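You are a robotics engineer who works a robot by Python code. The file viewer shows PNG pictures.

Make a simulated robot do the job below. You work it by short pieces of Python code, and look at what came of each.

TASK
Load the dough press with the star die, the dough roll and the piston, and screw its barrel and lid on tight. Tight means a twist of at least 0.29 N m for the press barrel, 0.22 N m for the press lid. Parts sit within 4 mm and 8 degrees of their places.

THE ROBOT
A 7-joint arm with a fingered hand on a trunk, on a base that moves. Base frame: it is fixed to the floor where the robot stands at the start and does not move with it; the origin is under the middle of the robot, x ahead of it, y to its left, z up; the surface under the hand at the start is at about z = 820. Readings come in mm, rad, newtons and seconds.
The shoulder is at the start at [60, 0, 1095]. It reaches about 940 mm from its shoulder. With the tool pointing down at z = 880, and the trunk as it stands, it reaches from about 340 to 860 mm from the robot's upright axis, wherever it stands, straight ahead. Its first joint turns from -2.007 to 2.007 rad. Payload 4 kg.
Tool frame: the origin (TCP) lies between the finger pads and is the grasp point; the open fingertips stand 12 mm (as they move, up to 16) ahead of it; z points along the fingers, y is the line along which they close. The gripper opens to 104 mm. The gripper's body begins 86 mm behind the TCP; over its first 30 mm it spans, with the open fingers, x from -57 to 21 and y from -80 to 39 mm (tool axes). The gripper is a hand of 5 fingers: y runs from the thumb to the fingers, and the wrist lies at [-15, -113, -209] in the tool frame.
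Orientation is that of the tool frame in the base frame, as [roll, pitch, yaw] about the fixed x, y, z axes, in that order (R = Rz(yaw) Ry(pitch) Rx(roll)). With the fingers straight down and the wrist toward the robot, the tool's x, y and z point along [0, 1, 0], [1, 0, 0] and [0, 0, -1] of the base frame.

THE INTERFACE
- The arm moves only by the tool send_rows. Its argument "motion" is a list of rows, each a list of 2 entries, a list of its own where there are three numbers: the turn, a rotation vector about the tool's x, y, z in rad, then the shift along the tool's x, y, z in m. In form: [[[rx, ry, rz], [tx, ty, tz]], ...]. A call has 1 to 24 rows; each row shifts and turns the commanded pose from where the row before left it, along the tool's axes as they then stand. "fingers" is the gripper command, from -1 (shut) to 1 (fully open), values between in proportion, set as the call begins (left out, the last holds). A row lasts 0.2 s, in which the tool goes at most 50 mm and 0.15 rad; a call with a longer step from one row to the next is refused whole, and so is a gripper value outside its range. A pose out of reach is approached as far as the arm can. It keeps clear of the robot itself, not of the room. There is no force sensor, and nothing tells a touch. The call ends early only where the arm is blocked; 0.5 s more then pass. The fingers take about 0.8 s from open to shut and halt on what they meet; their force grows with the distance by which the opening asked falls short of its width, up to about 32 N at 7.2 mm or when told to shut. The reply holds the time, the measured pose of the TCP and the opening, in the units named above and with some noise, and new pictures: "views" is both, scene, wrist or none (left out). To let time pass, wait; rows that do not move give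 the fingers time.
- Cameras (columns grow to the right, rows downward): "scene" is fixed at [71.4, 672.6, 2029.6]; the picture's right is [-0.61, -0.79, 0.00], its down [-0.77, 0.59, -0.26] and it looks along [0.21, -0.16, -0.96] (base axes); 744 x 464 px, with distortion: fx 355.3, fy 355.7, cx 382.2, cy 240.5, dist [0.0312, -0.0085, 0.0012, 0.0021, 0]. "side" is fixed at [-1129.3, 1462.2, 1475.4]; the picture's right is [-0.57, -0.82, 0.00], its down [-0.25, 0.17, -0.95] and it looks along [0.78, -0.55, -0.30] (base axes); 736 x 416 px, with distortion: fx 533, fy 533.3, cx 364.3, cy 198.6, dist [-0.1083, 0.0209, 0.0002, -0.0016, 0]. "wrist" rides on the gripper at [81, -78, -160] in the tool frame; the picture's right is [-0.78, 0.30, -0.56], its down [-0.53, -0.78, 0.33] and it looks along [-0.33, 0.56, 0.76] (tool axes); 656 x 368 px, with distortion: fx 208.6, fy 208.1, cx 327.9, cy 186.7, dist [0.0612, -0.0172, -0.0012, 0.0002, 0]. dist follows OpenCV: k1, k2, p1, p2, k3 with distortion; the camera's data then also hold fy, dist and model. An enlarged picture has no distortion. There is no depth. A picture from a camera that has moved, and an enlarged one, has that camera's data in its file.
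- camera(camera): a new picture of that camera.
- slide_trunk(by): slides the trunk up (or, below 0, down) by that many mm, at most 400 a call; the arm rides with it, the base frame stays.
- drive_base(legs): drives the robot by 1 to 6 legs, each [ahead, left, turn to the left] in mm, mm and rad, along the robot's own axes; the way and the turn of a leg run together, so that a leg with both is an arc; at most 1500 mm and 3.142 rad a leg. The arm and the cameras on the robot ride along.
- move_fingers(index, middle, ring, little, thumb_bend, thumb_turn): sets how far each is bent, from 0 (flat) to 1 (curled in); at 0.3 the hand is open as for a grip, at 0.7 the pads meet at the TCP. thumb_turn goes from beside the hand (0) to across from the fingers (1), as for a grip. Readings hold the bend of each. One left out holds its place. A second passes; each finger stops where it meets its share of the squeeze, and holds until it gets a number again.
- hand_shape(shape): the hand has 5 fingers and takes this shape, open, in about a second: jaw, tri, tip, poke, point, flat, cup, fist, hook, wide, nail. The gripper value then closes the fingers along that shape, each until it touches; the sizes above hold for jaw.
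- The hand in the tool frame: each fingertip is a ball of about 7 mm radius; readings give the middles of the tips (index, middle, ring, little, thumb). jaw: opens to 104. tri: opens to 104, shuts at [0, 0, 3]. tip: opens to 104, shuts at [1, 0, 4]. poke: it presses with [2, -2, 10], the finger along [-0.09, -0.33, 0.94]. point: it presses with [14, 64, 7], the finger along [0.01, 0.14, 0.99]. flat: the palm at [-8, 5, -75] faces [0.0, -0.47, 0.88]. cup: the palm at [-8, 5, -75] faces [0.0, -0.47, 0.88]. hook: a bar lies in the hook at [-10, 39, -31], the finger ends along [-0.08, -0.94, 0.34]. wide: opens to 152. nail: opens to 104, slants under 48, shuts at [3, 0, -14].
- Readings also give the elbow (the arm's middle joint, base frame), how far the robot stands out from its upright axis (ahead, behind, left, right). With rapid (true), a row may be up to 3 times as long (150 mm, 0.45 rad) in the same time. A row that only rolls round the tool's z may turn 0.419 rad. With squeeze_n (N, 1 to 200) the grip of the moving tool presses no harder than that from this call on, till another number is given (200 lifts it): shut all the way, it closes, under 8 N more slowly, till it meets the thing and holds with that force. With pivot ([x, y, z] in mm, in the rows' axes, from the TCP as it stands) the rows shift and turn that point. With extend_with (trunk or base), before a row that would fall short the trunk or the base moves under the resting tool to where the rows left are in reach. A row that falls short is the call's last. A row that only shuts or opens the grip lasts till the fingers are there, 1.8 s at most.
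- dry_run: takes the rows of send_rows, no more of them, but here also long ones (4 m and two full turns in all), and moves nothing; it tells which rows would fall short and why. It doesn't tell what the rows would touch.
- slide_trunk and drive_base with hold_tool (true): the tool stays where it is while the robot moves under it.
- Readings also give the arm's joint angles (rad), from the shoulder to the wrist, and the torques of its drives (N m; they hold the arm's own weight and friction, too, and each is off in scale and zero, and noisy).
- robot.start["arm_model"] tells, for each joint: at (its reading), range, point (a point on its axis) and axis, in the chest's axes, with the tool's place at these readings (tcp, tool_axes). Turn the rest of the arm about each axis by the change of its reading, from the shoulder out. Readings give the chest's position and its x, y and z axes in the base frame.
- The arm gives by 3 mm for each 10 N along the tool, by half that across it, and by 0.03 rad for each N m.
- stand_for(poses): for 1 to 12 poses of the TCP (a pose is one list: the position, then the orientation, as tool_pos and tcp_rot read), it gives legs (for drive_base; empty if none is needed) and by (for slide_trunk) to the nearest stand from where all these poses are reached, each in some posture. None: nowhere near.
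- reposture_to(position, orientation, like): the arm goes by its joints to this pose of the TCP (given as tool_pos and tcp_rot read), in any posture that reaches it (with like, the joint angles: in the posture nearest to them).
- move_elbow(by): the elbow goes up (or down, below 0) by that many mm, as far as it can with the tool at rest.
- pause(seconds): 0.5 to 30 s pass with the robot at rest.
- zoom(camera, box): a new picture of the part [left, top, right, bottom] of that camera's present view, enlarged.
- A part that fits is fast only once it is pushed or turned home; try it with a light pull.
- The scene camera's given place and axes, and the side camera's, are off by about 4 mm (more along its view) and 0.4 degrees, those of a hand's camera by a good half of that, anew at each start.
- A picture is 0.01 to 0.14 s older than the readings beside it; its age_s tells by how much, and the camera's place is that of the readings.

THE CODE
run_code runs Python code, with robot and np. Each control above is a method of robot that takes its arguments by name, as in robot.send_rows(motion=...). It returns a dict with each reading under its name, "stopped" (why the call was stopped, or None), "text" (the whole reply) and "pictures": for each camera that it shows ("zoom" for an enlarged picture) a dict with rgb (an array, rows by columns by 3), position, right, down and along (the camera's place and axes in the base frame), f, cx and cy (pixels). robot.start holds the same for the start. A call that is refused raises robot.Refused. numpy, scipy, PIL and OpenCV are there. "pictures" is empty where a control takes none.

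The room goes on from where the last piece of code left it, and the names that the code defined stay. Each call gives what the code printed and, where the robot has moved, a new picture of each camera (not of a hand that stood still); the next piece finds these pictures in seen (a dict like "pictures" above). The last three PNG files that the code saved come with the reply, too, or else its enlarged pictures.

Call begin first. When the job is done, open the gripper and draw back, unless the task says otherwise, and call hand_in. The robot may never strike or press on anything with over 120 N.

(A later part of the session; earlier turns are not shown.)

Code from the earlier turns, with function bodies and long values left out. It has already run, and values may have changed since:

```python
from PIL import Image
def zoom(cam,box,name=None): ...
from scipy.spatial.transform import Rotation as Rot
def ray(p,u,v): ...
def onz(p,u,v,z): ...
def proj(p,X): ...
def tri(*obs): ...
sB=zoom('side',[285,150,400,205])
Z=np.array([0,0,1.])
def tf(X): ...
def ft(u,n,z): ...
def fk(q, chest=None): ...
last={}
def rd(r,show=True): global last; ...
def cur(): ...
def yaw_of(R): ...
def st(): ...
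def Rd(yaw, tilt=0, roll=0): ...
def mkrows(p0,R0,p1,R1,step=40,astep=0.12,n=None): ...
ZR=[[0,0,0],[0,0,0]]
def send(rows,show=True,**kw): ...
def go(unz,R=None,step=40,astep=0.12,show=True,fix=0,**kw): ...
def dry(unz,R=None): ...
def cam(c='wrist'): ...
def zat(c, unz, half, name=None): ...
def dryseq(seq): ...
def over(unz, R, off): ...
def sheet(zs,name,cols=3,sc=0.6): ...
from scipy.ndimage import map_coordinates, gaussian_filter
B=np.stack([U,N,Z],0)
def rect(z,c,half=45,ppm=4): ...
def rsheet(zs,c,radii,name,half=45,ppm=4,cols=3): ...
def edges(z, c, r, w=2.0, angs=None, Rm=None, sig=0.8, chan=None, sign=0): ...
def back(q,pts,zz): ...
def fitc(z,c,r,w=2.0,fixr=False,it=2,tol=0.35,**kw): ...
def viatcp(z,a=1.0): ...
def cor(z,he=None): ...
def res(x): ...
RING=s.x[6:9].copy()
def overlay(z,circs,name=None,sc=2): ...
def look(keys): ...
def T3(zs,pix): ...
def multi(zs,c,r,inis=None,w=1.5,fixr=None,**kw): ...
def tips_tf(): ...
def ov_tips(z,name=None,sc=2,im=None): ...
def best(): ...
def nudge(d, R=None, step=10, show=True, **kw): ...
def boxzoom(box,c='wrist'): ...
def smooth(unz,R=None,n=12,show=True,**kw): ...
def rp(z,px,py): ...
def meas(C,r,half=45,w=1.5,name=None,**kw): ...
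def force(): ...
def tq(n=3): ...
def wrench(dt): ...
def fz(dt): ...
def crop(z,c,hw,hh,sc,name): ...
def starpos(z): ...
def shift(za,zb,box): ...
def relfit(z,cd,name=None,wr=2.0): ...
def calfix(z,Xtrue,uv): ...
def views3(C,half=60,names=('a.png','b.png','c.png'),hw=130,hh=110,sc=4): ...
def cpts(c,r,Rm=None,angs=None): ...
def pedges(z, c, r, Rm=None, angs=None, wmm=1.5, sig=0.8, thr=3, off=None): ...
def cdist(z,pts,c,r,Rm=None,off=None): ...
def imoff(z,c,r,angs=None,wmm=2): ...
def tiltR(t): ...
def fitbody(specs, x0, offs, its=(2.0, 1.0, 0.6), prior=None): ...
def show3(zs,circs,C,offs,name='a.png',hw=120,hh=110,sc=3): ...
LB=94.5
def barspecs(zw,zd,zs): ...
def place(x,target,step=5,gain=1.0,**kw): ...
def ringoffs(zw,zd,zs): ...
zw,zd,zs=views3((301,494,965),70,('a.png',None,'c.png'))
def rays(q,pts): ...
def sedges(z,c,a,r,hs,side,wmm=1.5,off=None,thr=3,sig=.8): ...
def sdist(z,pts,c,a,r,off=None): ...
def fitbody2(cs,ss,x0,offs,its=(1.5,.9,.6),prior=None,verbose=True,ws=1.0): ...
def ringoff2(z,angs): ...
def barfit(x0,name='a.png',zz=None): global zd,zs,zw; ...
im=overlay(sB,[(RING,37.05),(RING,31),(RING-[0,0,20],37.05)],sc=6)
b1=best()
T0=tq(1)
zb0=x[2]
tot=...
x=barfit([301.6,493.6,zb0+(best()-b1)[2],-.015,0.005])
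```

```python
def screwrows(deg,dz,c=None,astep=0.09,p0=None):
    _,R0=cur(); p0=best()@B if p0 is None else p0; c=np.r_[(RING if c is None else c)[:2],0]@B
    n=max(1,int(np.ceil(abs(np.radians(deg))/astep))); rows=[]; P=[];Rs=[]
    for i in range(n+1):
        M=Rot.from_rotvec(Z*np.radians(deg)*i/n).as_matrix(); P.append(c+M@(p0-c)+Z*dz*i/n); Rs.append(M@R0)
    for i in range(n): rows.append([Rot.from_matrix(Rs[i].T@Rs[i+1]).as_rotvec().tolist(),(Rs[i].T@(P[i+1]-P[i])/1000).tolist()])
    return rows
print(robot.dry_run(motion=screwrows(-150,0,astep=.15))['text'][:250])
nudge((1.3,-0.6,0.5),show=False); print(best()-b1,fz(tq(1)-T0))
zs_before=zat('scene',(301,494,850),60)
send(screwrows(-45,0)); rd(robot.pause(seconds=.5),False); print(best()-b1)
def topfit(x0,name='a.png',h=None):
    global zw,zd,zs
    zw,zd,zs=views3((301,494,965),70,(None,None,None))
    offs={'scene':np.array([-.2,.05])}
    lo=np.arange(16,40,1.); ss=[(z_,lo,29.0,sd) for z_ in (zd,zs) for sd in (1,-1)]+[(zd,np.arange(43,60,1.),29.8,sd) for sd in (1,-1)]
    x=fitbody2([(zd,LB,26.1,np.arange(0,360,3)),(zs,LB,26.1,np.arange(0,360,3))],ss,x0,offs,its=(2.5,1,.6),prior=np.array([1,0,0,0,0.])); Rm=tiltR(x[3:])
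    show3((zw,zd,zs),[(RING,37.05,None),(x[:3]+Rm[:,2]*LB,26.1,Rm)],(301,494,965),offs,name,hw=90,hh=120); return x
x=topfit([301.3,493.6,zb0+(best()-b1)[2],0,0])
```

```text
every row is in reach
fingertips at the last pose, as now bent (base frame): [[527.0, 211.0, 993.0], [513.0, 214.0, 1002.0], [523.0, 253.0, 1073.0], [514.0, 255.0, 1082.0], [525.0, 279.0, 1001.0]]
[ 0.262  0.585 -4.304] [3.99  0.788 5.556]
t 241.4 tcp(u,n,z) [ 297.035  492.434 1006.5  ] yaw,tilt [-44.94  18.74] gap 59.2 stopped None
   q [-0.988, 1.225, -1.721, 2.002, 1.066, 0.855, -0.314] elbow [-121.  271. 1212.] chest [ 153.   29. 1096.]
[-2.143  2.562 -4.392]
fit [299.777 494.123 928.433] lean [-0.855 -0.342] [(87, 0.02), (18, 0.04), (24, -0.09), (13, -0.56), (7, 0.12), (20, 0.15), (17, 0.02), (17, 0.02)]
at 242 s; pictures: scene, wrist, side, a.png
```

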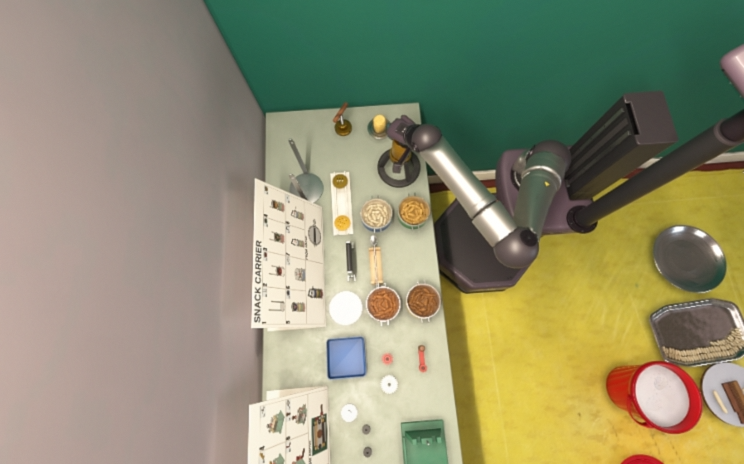

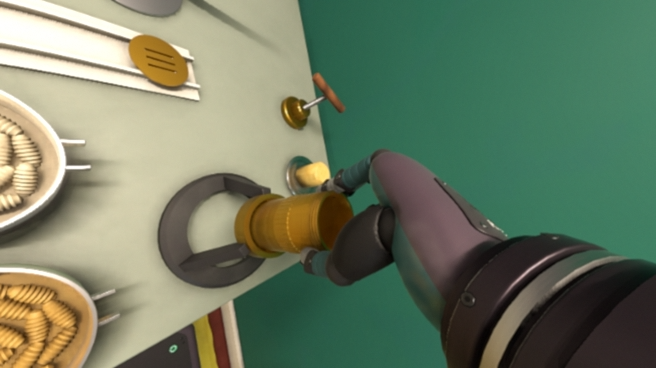

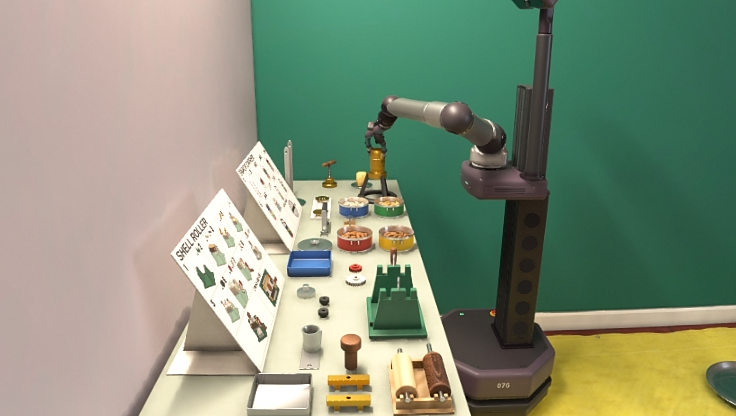

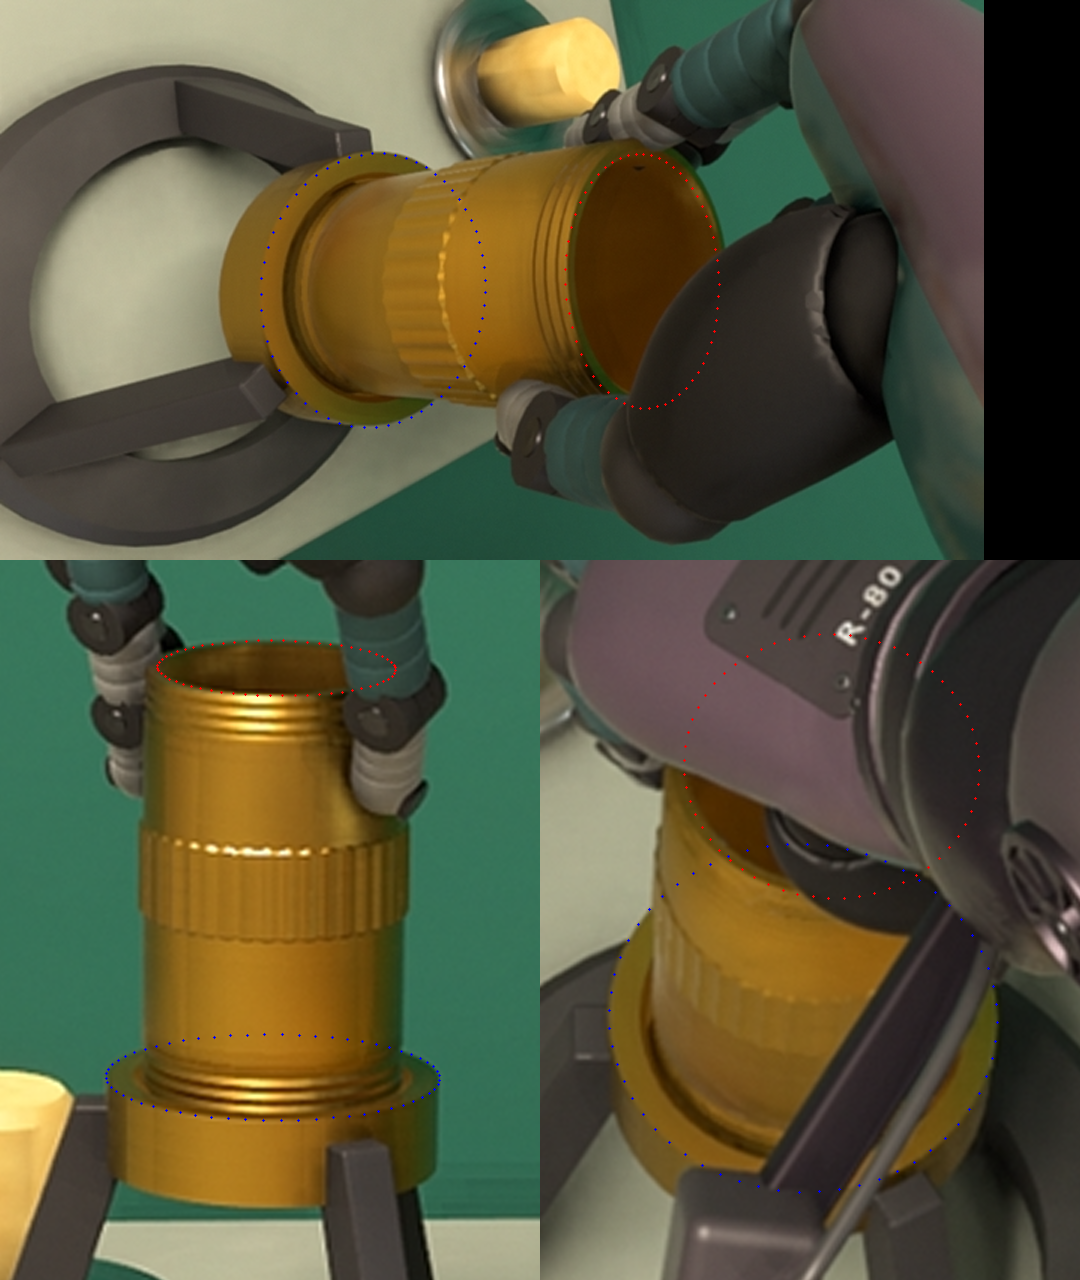

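```python
def sidebar(name=None):
    z=zat('side',(301,494,965),20); q=cor(z); out=[]
    # vertical profile on the near face of the barrel
    hs=np.arange(925,1035,.1); pr=0
    for dn in np.arange(-6,6.1,.7):
        P=np.stack([np.full_like(hs,RING[0]-np.sqrt(29.4**2-(dn+1.5)**2)),np.full_like(hs,RING[1]+1.5+dn),hs],1); uv=proj(q,P@B)
        pr=pr+map_coordinates(z['rgb'].astype(float).sum(2),[uv[:,1],uv[:,0]],order=3)
    pr/=18
    if name: crop(z,(301,494,968),90,110,4,name)
    return hs,pr,z
hs,pr0,_=sidebar()
def dzof(pr,ref=None,lo=960,hi=1028):
    ref=pr0 if ref is None else ref
    g0=np.gradient(gaussian_filter(ref,4)); g1=np.gradient(gaussian_filter(pr,4)); m=(hs>lo)&(hs<hi); idx=np.where(m)[0]
    sh=np.arange(-150,30); cc=[np.corrcoef(g0[idx],g1[np.clip(idx+k,0,len(hs)-1)])[0,1] for k in sh]
    return sh[int(np.argmax(cc))]*.1,round(max(cc),2)
for k in range(2):
    send(screwrows(-45,-0.4)); rd(robot.pause(seconds=.5),False); print(best()-b1,dzof(sidebar()[1]),last['joint torques'])
x=topfit([301.3,493.6,zb0+(best()-b1)[2],0,0])
```

```text
t 244.1 tcp(u,n,z) [ 296.717  495.459 1004.8  ] yaw,tilt [-89.82  19.02] gap 59.3 stopped None
   q [-0.766, 1.459, -1.794, 1.658, 0.826, 1.415, 0.517] elbow [ -88.  341. 1132.] chest [ 153.   30. 1097.]
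[-1.758  5.152 -5.561] (np.float64(-0.4), np.float64(0.36)) [-0.35, -15.68, -6.54, -2.09, 0.21, -0.51, 0.16]
t 246.9 tcp(u,n,z) [ 300.42   498.381 1004.9  ] yaw,tilt [-135.05   19.19] gap 59.3 stopped None
   q [-0.489, 1.361, -1.635, 1.34, 0.675, 1.868, 1.225] elbow [  -9.  391. 1168.] chest [ 151.   31. 1098.]
[ 1.292  7.919 -5.927] (np.float64(-0.8), np.float64(0.74)) [-0.49, -17.9, -6.56, -2.14, -0.08, -0.07, 0.04]
fit [301.873 493.348 927.427] lean [-1.203  0.421] [(84, -0.0), (32, 0.0), (24, -0.36), (24, -0.19), None, None, (17, 0.05), (17, 0.1)]
at 247 s; pictures: scene, wrist, side, a.png
```

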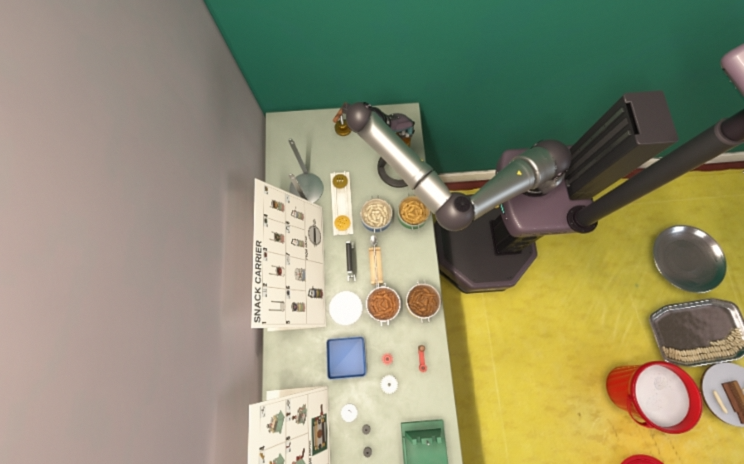

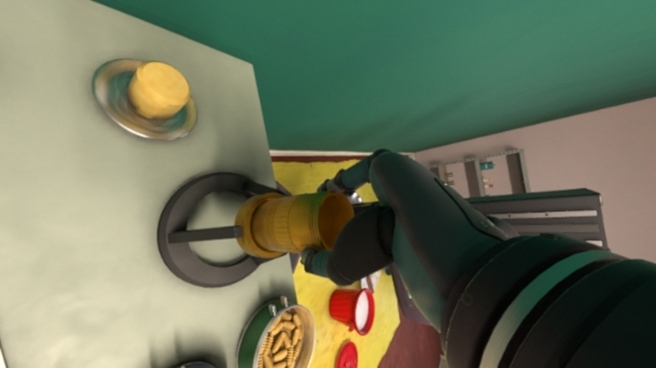

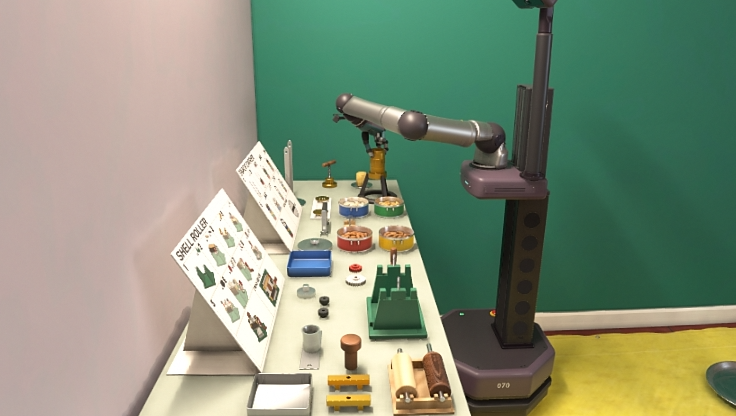

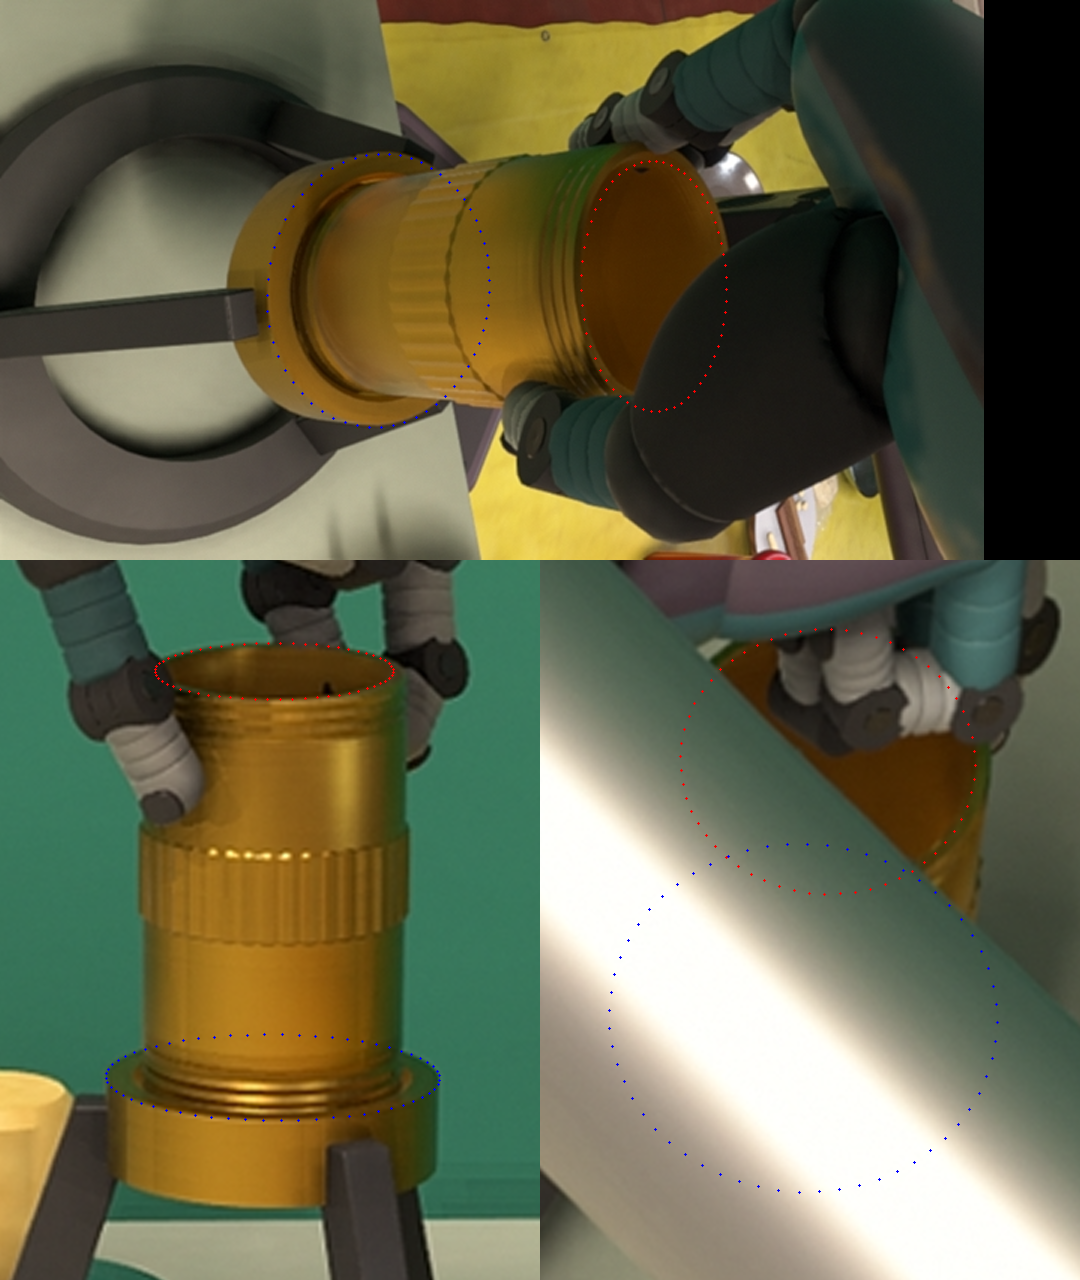

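```python
nudge((0,0,1.5),show=False)
send([ZR],fingers=0.75); nudge((0,0,45),step=15,show=False)
go((301.3,493.6,1060),Rd(-45),show=False); go((301.3,493.6,1060),Rd(75)); rd(robot.pause(seconds=.5),False)
print(dzof(sidebar()[1]))
x=topfit([301.3,493.6,927.4,0,0])
zs_after=zat('scene',(301,494,850),60); sheet([zs_before,zs_after],'b.png',2,1)
```

```text
t 250.3 tcp(u,n,z) [ 298.425  498.862 1004.   ] yaw,tilt [-135.16   19.25] gap 90.1 stopped None
   q [-0.49, 1.339, -1.602, 1.342, 0.653, 1.852, 1.25] elbow [  -6.  393. 1176.] chest [ 154.   30. 1099.]
t 259.5 tcp(u,n,z) [ 301.132  496.575 1058.8  ] yaw,tilt [74.93  0.24] gap 90.1 stopped None
   q [0.073, 0.539, -0.728, 1.553, 0.897, 1.599, -2.272] elbow [ 167.  267. 1393.] chest [ 154.   30. 1096.]
(np.float64(-0.8), np.float64(0.89))
fit [303.259 493.463 927.107] lean [-1.044  0.151] [(96, 0.02), (64, -0.08), (24, -0.26), (24, -0.34), (13, 0.39), (17, 0.18), (17, 0.04), (17, 0.06)]
at 260 s; pictures: scene, wrist, side, a.png, b.png
```

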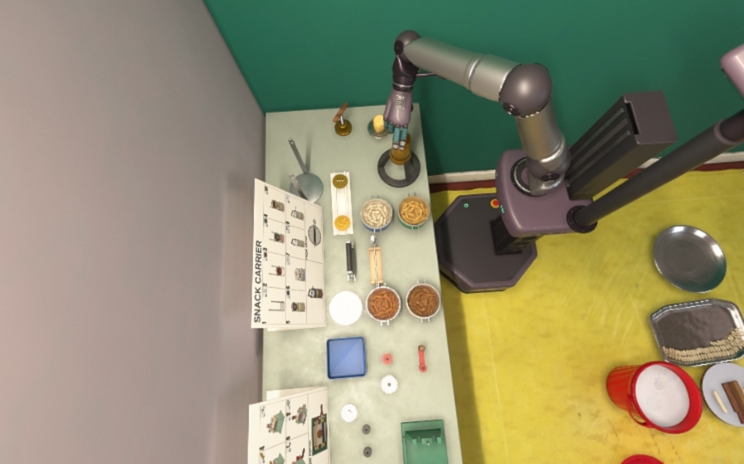

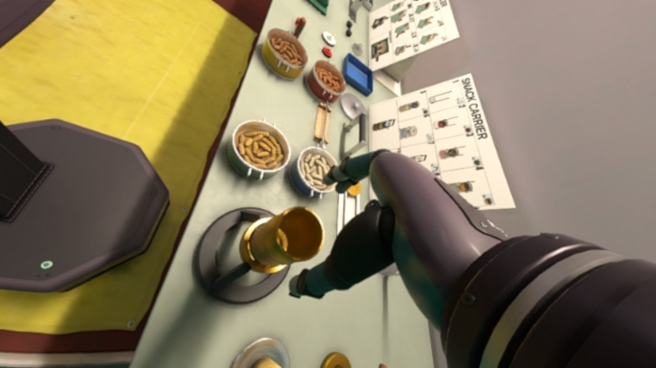

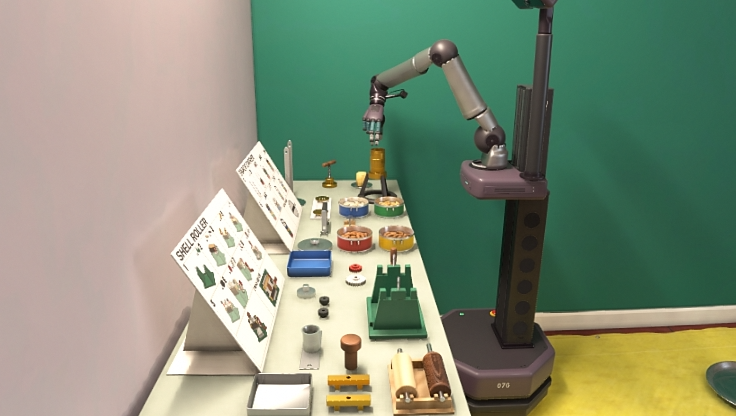

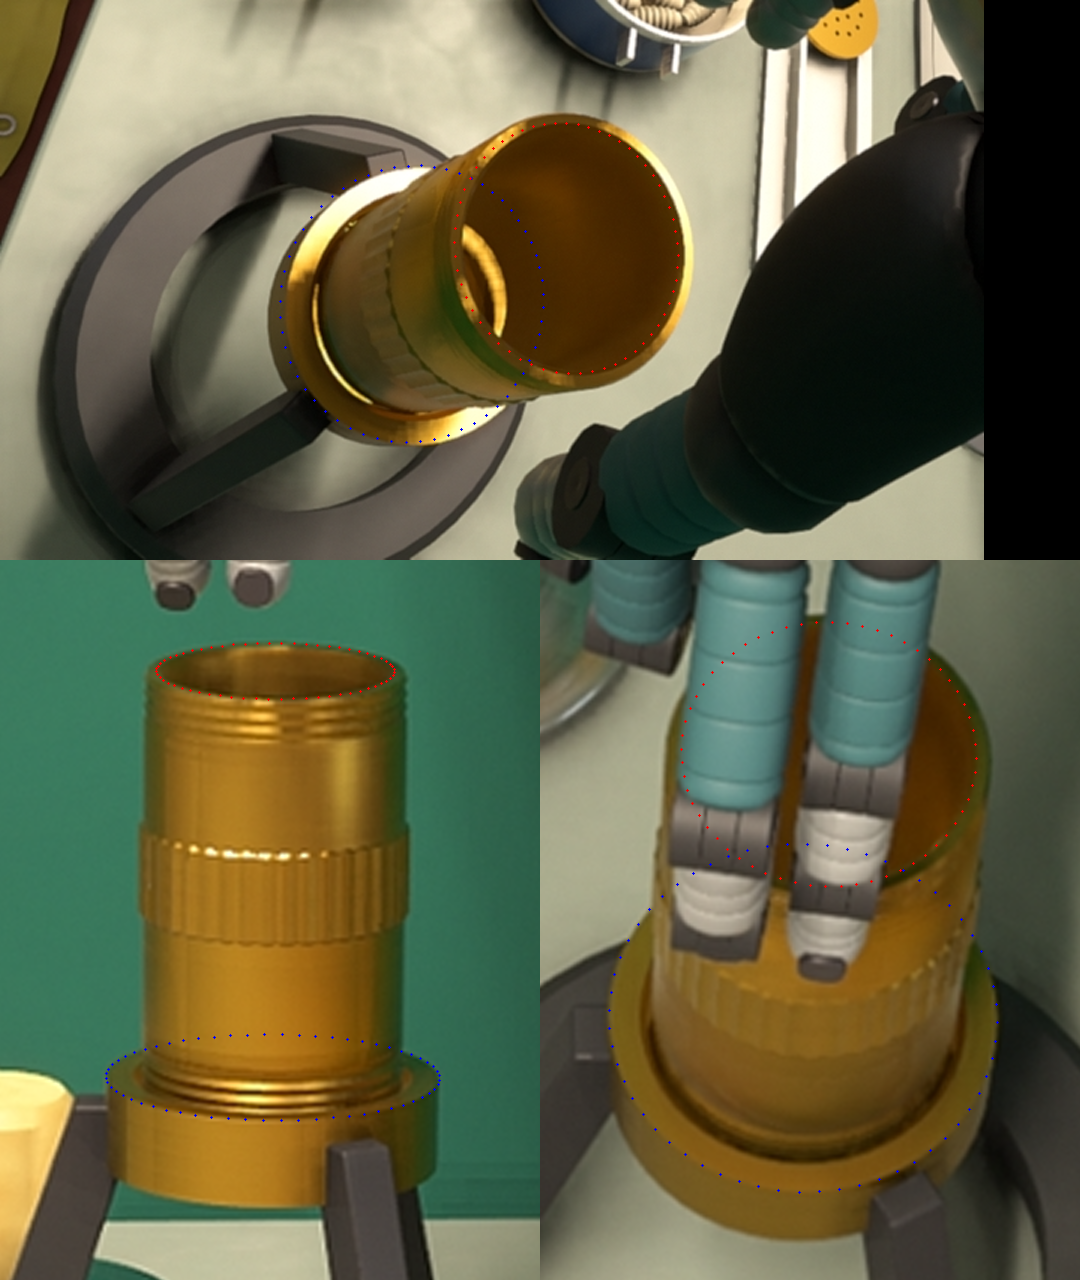

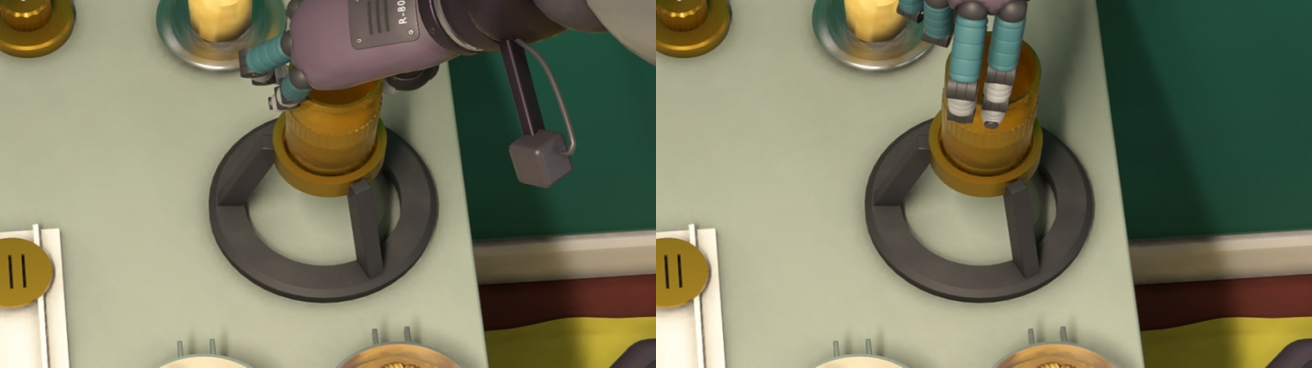

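```python
LOG=[]
def standang(z=None):
    # azimuth of the near leg's foot on the stand, from the side view (leg top position)
    z=zat('side',(301,494,965),20) if z is None else z
    q=cor(z); az=np.arange(170,250,.1); pr=0
    for h in np.arange(895,912,1.):
        r=46+(922-h)*.27
        P=np.stack([RING[0]+r*np.cos(np.radians(az)),RING[1]+r*np.sin(np.radians(az)),np.full_like(az,h)],1); uv=proj(q,P@B)
        pr=pr+map_coordinates(z['rgb'].astype(float).sum(2),[uv[:,1],uv[:,0]],order=1)
    return az,pr
az,sp0=standang()
def dstand(z):
    _,sp=standang(z); g0=np.gradient(gaussian_filter(sp0,5)); g1=np.gradient(gaussian_filter(sp,5)); idx=np.arange(200,600); sh=np.arange(-195,196)
    cc=[np.corrcoef(g0[idx],g1[idx+k])[0,1] for k in sh]; return round(float(sh[int(np.argmax(cc))]*.1),1),round(float(max(cc)),2)
def grip_at(yaw,zt,sq,c=None,dy=0.0):
    c=RING if c is None else c; R=Rd(yaw); tgt=np.r_[c[:2],zt]-dy*tf(R[:,1])
    go(tgt+[0,0,8],R,step=15,show=False); nudge(tgt-best(),R,show=False)
    send([ZR],fingers=-1,squeeze_n=sq,show=False); rd(robot.pause(seconds=.6),False)
    print('grip',best(),last['finger_gap'],last['fingertips'][:2],last['fingertips'][4])
def turn(deg,pitch=3.5,c=None,tag=''):
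    r=send(screwrows(deg,pitch*deg/360,c),show=False); T=tq(1); h_,pr,z=sidebar(); y=yaw_of(cur()[1])
    LOG.append((tag,y[0],T,np.array(last['joint angles'])))
    print('yaw %.1f tilt %.1f'%y,best().round(1),'dz',[float(v) for v in dzof(pr)],'stand',dstand(z),'T',T,r['stopped'] or '')
    return z
grip_at(75,1008,20); nudge((0,0,-1.5),show=False)
for k in range(7): z=turn(-30,tag='s1')
crop(z,(301,494,968),110,120,4,'a.png');
```

```text
grip [ 299.919  494.311 1008.88 ] 48.3 [[9.2, 32.8, 4.6], [-9.0, 30.4, 4.4]] [0.2, -33.5, 2.9]
yaw 45.1 tilt 0.3 [ 300.9  493.6 1007.7] dz [-1.0, 0.99] stand (0.0, 1.0) T [  0.55 -11.35  -2.25  -4.41   0.32   0.33   0.03] 
yaw 14.9 tilt 0.1 [ 300.6  493.6 1007.3] dz [-1.3, 0.98] stand (0.0, 1.0) T [ 0.73 -8.87 -2.21 -4.57  0.28 -0.15 -0.05] 
yaw -15.1 tilt 0.1 [ 300.2  493.4 1007.2] dz [-1.5, 0.98] stand (0.0, 1.0) T [ 0.61 -7.02 -1.84 -6.57  0.41 -0.56  0.  ] 
yaw -44.9 tilt 0.1 [ 301.1  493.9 1007.2] dz [-1.8, 0.97] stand (0.0, 1.0) T [-0.35 -9.45 -3.94 -6.27  0.5  -0.8   0.09] 
yaw -74.8 tilt 0.2 [ 301.3  494.1 1007. ] dz [-2.0, 0.96] stand (0.0, 1.0) T [ -0.89 -12.56  -6.21  -4.77   0.49  -0.78   0.14] 
yaw -105.1 tilt 0.3 [ 301.4  493.5 1006.7] dz [-2.4000000000000004, 0.52] stand (0.0, 0.99) T [ -0.84 -14.78  -6.97  -3.87   0.41  -0.8    0.11] 
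yaw -135.0 tilt 0.4 [ 301.1  493.6 1007. ] dz [-2.5, 0.87] stand (0.0, 0.99) T [ -0.94 -16.68  -7.11  -3.16   0.4   -0.62   0.06]
at 281 s; pictures: scene, wrist, side, a.png
```

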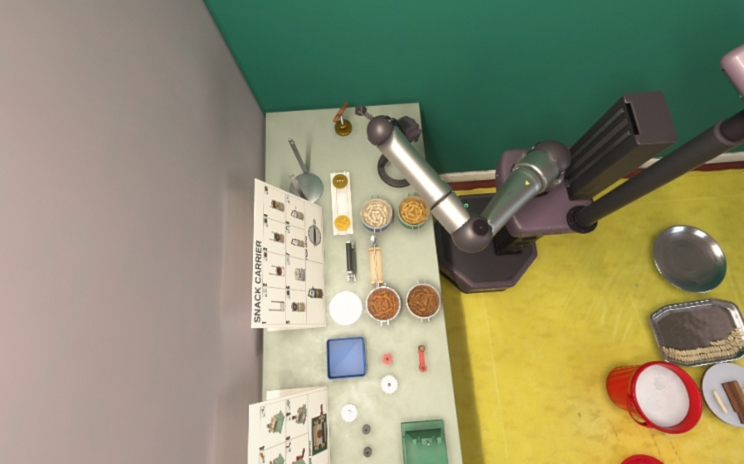

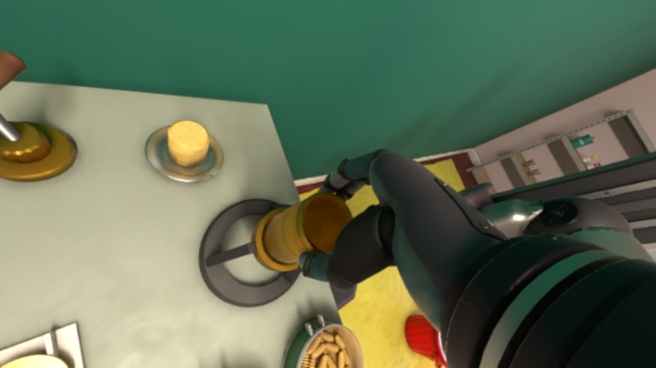

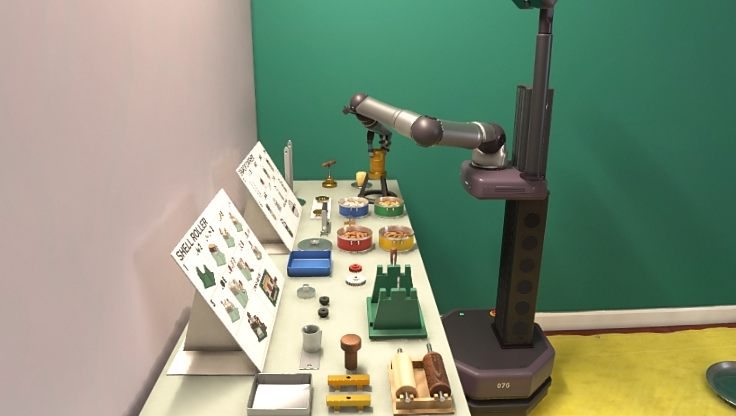

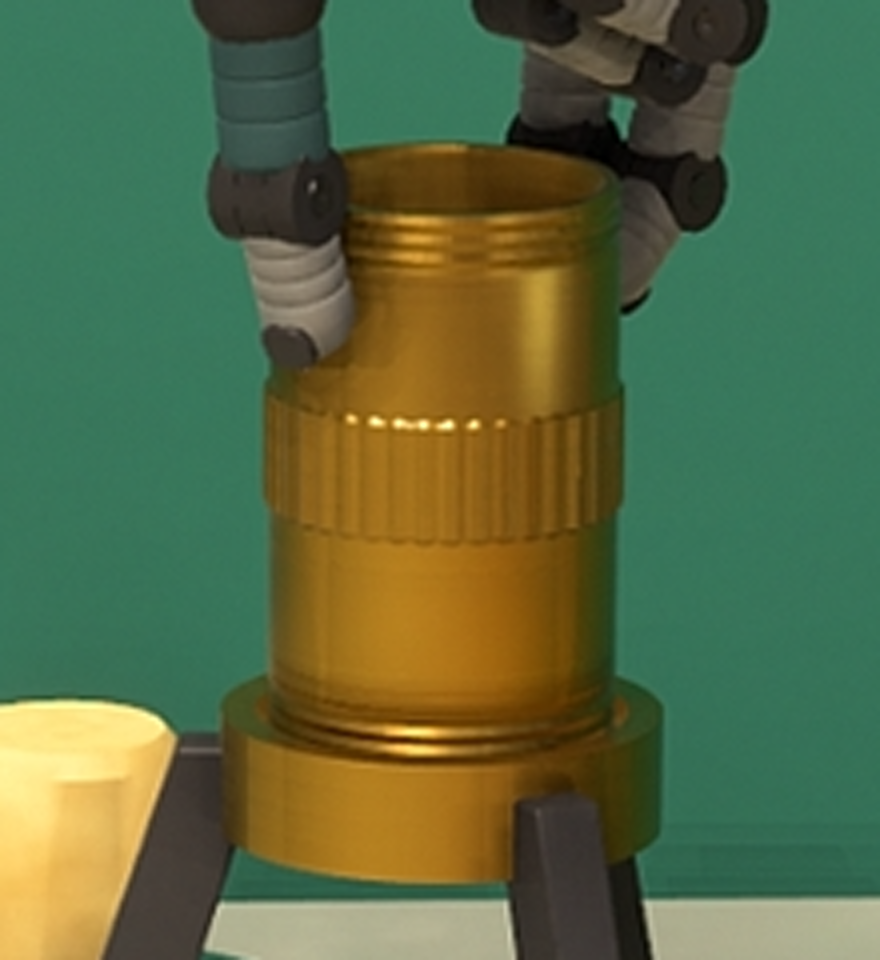

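```python
def turn(deg,pitch=3.0,c=None,tag='',ref='s1',meas=None):
    r=send(screwrows(deg,pitch*deg/360,c),show=False); T=tq(1); h_,pr,z=sidebar(); y=yaw_of(cur()[1]); q=np.array(last['joint angles'])
    LOG.append((tag,y[0],T,q)); cand=[l for l in LOG if l[0]==ref and abs(l[1]-y[0])<4]; s=''
    if cand and tag!=ref: w=wrench(T-cand[0][2]); s='dF %s dM %s dq %.2f'%(w[:3].round(1),w[3:].round(2),np.abs(q-cand[0][3]).max())
    dz=dzof(pr) if meas is None else meas(z)
    print('yaw %.1f tilt %.1f'%y,best().round(1),'dz %.1f (%.2f)'%dz,'stand',dstand(z),'T567',T[4:],s,r['stopped'] or '')
    return z,dz,dstand(z)
def back_to(yaw,zt,f=0.7,c=None):
    c=RING if c is None else c
    nudge((0,0,1),show=False); send([ZR],fingers=f,show=False)
    y0=yaw_of(cur()[1])[0]; send(screwrows(yaw-y0,0,c,astep=.14),show=False)
def stroke(tag,ztop,n=7,sq=20):
    back_to(75,ztop-13.5); grip_at(75,ztop-13.5,sq); nudge((0,0,-1.5),show=False)
    for k in range(n):
        z,dz,sa=turn(-30,tag=tag)
        if abs(sa[0])>2 and sa[1]>.8: print('stand turns'); break
    return z,dz
z,dz=stroke('s2',1022.8-2.5)
z,dz=stroke('s3',1022.8-4.3)
crop(z,(301,494,968),110,120,4,'a.png');
```

```text
grip [ 301.418  494.401 1006.43 ] 47.4 [[8.5, 30.7, 3.6], [-9.8, 32.0, 4.0]] [0.3, -33.5, 2.6]
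yaw 44.8 tilt 0.3 [ 301.3  493.  1007.1] dz -2.7 (0.98) stand (0.0, 1.0) T567 [ 0.09  0.23 -0.03] dF [-3.9 -0.9  1.1] dM [ 0.16 -0.81 -0.45] dq 0.02 
yaw 14.7 tilt 0.2 [ 301.1  492.7 1006.6] dz -3.0 (0.99) stand (0.0, 1.0) T567 [ 0.4  -0.05 -0.07] dF [ 0.6  0.8 -2.2] dM [-0.22  0.09 -0.  ] dq 0.03 
yaw -15.2 tilt 0.1 [ 300.5  493.1 1005.5] dz -3.2 (0.99) stand (0.0, 1.0) T567 [-0.1  -0.75 -0.11] dF [ 0.3  6.5 -2.5] dM [-0.05  0.38  0.28] dq 0.03 
yaw -44.9 tilt 0.1 [ 301.6  494.7 1005.6] dz -3.5 (0.98) stand (0.0, 1.0) T567 [ 0.23 -0.43  0.05] dF [-0.5 -0.2  0.8] dM [ 0.6  -0.16  0.21] dq 0.01 
yaw -74.9 tilt 0.2 [ 302.3  494.4 1006. ] dz -3.7 (0.96) stand (0.0, 1.0) T567 [-0.16 -0.34 -0.04] dF [-1.1  4.2  0.1] dM [-0.18 -0.37 -0.36] dq 0.01 
yaw -105.1 tilt 0.2 [ 302.7  493.8 1005.7] dz -3.9 (0.54) stand (0.0, 0.99) T567 [-0.74 -0.43 -0.01] dF [-1.6  5.3 -0.3] dM [-0.11 -0.07 -0.16] dq 0.01 
yaw -135.3 tilt 0.2 [ 300.9  493.  1005.4] dz -4.3 (0.88) stand (0.0, 0.99) T567 [-0.61  0.37 -0.08] dF [ 1.2  5.7 -0.3] dM [0.09 0.11 0.01] dq 0.01 
grip [ 300.539  493.568 1006.109] 47.4 [[9.5, 32.3, 3.7], [-9.6, 32.4, 4.6]] [-0.1, -33.9, 3.4]
yaw 45.5 tilt 0.5 [ 300.9  494.7 1004.9] dz -4.5 (0.98) stand (0.0, 1.0) T567 [ 0.7   0.01 -0.04] dF [ 0.2 -2.  -0. ] dM [-0.14  0.1   0.03] dq 0.05 
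yaw 15.1 tilt 0.5 [ 301.5  495.4 1004.9] dz -4.7 (0.99) stand (0.0, 1.0) T567 [ 0.66 -0.59 -0.03] dF [-2.5 -4.1 -2.3] dM [ 0.57 -0.15 -0.12] dq 0.06 
yaw -15.0 tilt 0.4 [ 300.7  495.3 1004.6] dz -5.0 (0.98) stand (0.0, 1.0) T567 [ 0.2  -1.37 -0.08] dF [-2.2  2.7 -1.1] dM [-0.63  0.23  0.01] dq 0.07 
yaw -44.9 tilt 0.6 [ 301.7  494.3 1004.4] dz -5.2 (0.99) stand (0.0, 1.0) T567 [-0.17 -1.69 -0.03] dF [-4.6  0.3 -0.3] dM [0.85 0.43 0.77] dq 0.03 
yaw -74.6 tilt 0.7 [ 301.8  494.4 1004.4] dz -5.5 (0.97) stand (0.0, 1.0) T567 [-0.4  -1.65  0.05] dF [-6.6  0.8 -0.7] dM [0.2  0.02 0.12] dq 0.03 
yaw -104.7 tilt 1.0 [ 302.7  493.6 1004.6] dz -5.7 (0.44) stand (0.0, 0.99) T567 [-0.8  -1.44  0.16] dF [-5.9  1.9 -1.4] dM [ 0.13 -0.02  0.09] dq 0.03 
yaw -134.7 tilt 0.8 [ 302.8  493.3 1004. ] dz -6.0 (0.85) stand (0.0, 0.99) T567 [-1.22 -1.06  0.2 ] dF [-6.5  3.2 -1. ] dM [ 0.33 -0.01  0.23] dq 0.02
at 339 s; pictures: scene, wrist, side, a.png
```

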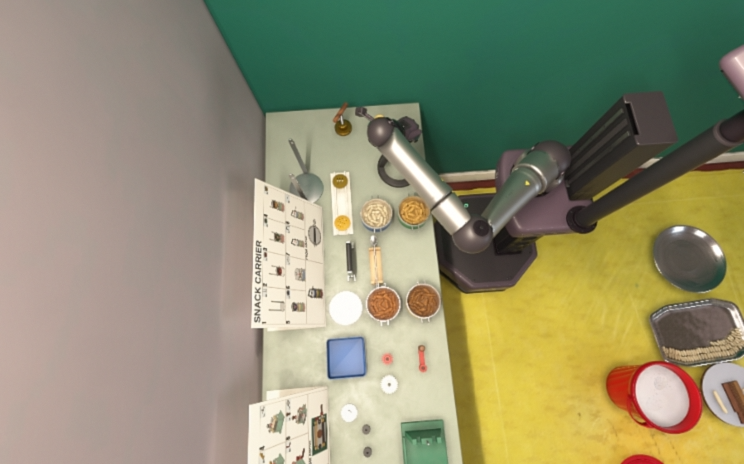

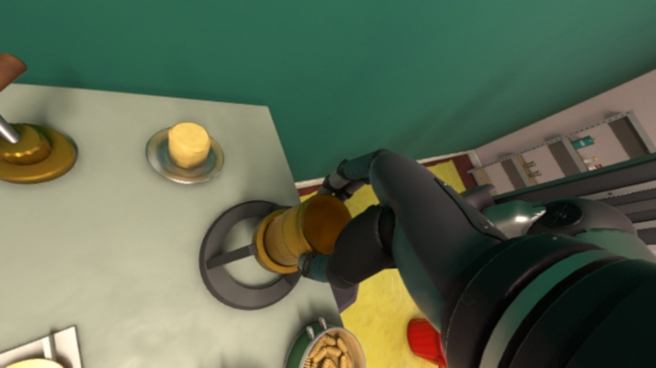

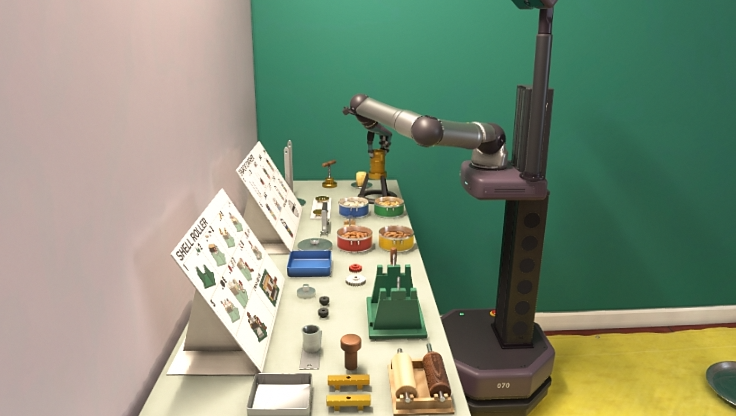

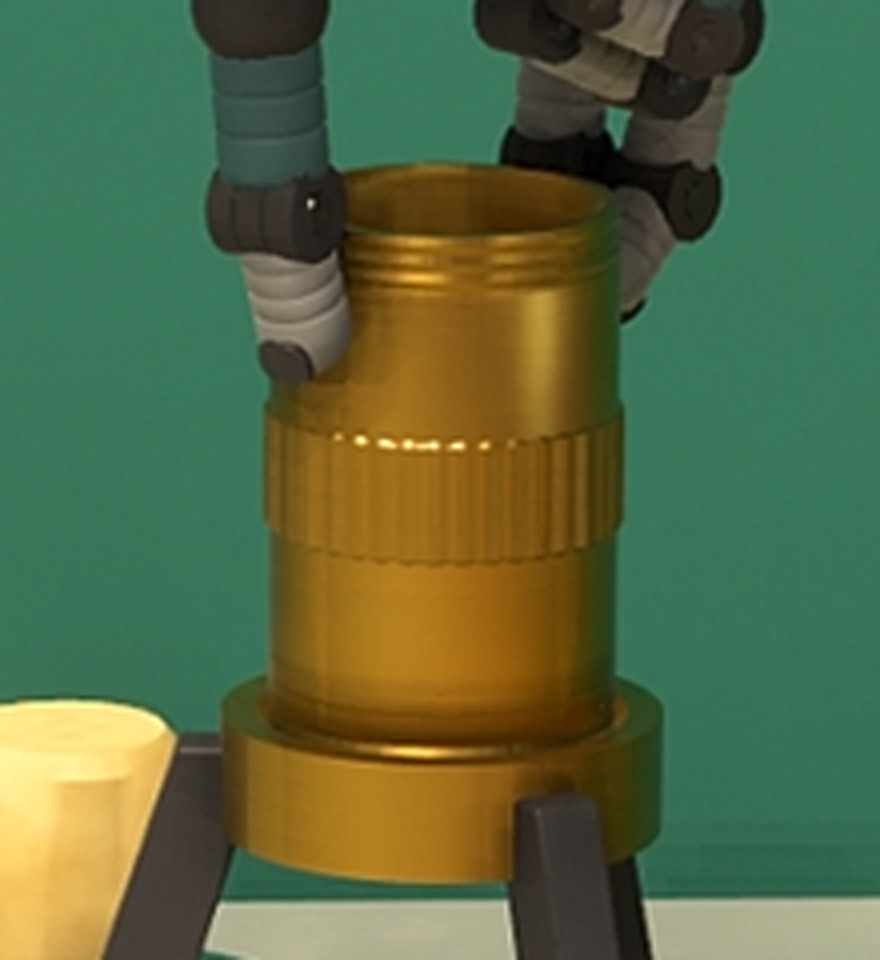

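```python
def roll(deg,pitch=3.0,astep=.09):
    n=max(1,int(np.ceil(abs(np.radians(deg))/astep)))
    return [[[0,0,-np.radians(deg)/n],[0,0,-pitch*deg/360/n/1000]]]*n
def turn(deg,pitch=3.0,c=None,tag='',ref='s1',meas=None):
    r=send(roll(deg,pitch),show=False); T=tq(1); h_,pr,z=sidebar(); y=yaw_of(cur()[1]); q=np.array(last['joint angles'])
    LOG.append((tag,y[0],T,q)); cand=[l for l in LOG if l[0]==ref and abs(l[1]-y[0])<4]; s=''
    if cand and tag!=ref: w=wrench(T-cand[0][2]); s='dF %s dM %s'%(w[:3].round(1),w[3:].round(2))
    dz=dzof(pr) if meas is None else meas(z)
    print('yaw %.1f tilt %.1f'%y,best().round(1),'dz %.1f (%.2f)'%dz,'stand',dstand(z),'T567',T[4:],s,r['stopped'] or '')
    return z,dz,dstand(z)
def grip_at(yaw,zt,sq,c=None):
    c=RING if c is None else c; R=Rd(yaw); tgt=np.r_[c[:2],zt]
    nudge(tgt-best(),R,show=False); rd(robot.pause(seconds=.5),False); e=tgt-best()
    if np.abs(e[:2]).max()>1: nudge(e*[.6,.6,0],show=False)
    send([ZR],fingers=-1,squeeze_n=sq,show=False); rd(robot.pause(seconds=.6),False)
    print('grip',best(),last['finger_gap'],last['fingertips'][:2],last['fingertips'][4])
z,dz=stroke('s4',1022.8-6.0)
z,dz=stroke('s5',1022.8-7.7)
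crop(z,(301,494,968),110,120,4,'a.png');
```

```text
grip [ 300.715  494.979 1003.132] 47.4 [[9.0, 32.7, 3.3], [-9.6, 31.4, 3.2]] [-0.3, -34.3, 2.5]
yaw 45.1 tilt 0.3 [ 301.4  493.9 1002. ] dz -6.2 (0.98) stand (0.0, 1.0) T567 [0.4  0.45 0.01] dF [-1.  -0.5 -1.5] dM [ 0.03 -0.3  -0.23] 
yaw 15.1 tilt 0.3 [ 301.5  494.3 1002.4] dz -6.5 (0.99) stand (0.0, 1.0) T567 [0.43 0.37 0.02] dF [ 0.5 -0.5 -2.1] dM [ 0.13 -0.33 -0.27] 
yaw -15.1 tilt 0.2 [ 301.9  492.6 1001. ] dz -6.8 (0.98) stand (0.0, 1.0) T567 [0.17 0.09 0.04] dF [ 4.4  5.9 -3.3] dM [0.02 0.43 0.32] 
yaw -44.8 tilt 0.2 [ 301.9  493.8 1000.8] dz -7.0 (0.98) stand (0.0, 1.0) T567 [ 0.45 -0.78  0.09] dF [ 0.1 -0.7 -2.2] dM [ 0.52 -0.07  0.22] 
yaw -75.3 tilt 0.0 [ 301.9  492.6 1000.4] dz -7.3 (0.96) stand (0.0, 1.0) T567 [ 0.27 -1.01  0.1 ] dF [-1.9 -0.5  0.3] dM [ 0.15 -0.04  0.01] 
yaw -104.9 tilt 0.3 [ 301.8  492.6 1001.6] dz -7.6 (0.41) stand (0.0, 0.99) T567 [-0.2  -1.05  0.1 ] dF [-1.3  1.4 -2.3] dM [-0.01  0.13 -0.02] 
yaw -135.3 tilt 0.3 [ 300.8  492.8 1001.2] dz -7.8 (0.92) stand (0.0, 0.99) T567 [-0.46 -0.64  0.08] dF [-2.   1.4 -1.8] dM [ 0.25 -0.03  0.12] 
grip [ 300.204  493.827 1001.36 ] 46.9 [[8.8, 30.8, 4.3], [-9.0, 31.9, 4.2]] [0.1, -33.8, 2.6]
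yaw 45.2 tilt 0.1 [ 301.9  494.2 1001.3] dz -8.0 (0.98) stand (0.0, 1.0) T567 [ 0.17 -0.04  0.02] dF [-2.8 -0.7 -1.7] dM [ 0.24 -0.15 -0.16] 
yaw 15.3 tilt 0.1 [ 301.4  494.6 1001.1] dz -8.2 (0.98) stand (0.0, 1.0) T567 [0.4  0.26 0.02] dF [-0.3 -0.9 -2. ] dM [ 0.23 -0.41 -0.31] 
yaw -14.9 tilt 0.2 [ 302.2  494.3 1000.6] dz -8.5 (0.99) stand (0.0, 1.0) T567 [ 0.33 -0.19  0.04] dF [ 5.1  5.4 -2.8] dM [-0.33  0.76  0.47] 
yaw -44.8 tilt 0.1 [ 301.4  494.4 1000.8] dz -8.7 (0.98) stand (0.0, 0.99) T567 [ 0.38 -0.65  0.07] dF [ 0.6 -0.6  1.1] dM [0.43 0.26 0.37] 
yaw -73.9 tilt 0.4 [301.4 494.2 999.7] dz -8.9 (0.97) stand (0.0, 1.0) T567 [-0.22 -0.4   0.24] dF [-2.4  4.1  0.8] dM [-0.17 -0.33  0.02] 
yaw -104.0 tilt 0.6 [ 301.6  493.6 1000.2] dz -9.0 (0.63) stand (0.0, 0.99) T567 [-0.3  -0.03  0.46] dF [ 0.7  2.3 -1.6] dM [0.25 0.19 0.77] 
yaw -134.2 tilt 0.5 [ 301.1  493.8 1000.3] dz -9.5 (0.92) stand (-4.5, 0.67) T567 [-0.6   0.88  0.21] dF [0.6 3.3 0.2] dM [0.72 0.03 0.84]
at 397 s; pictures: scene, wrist, side, a.png
```

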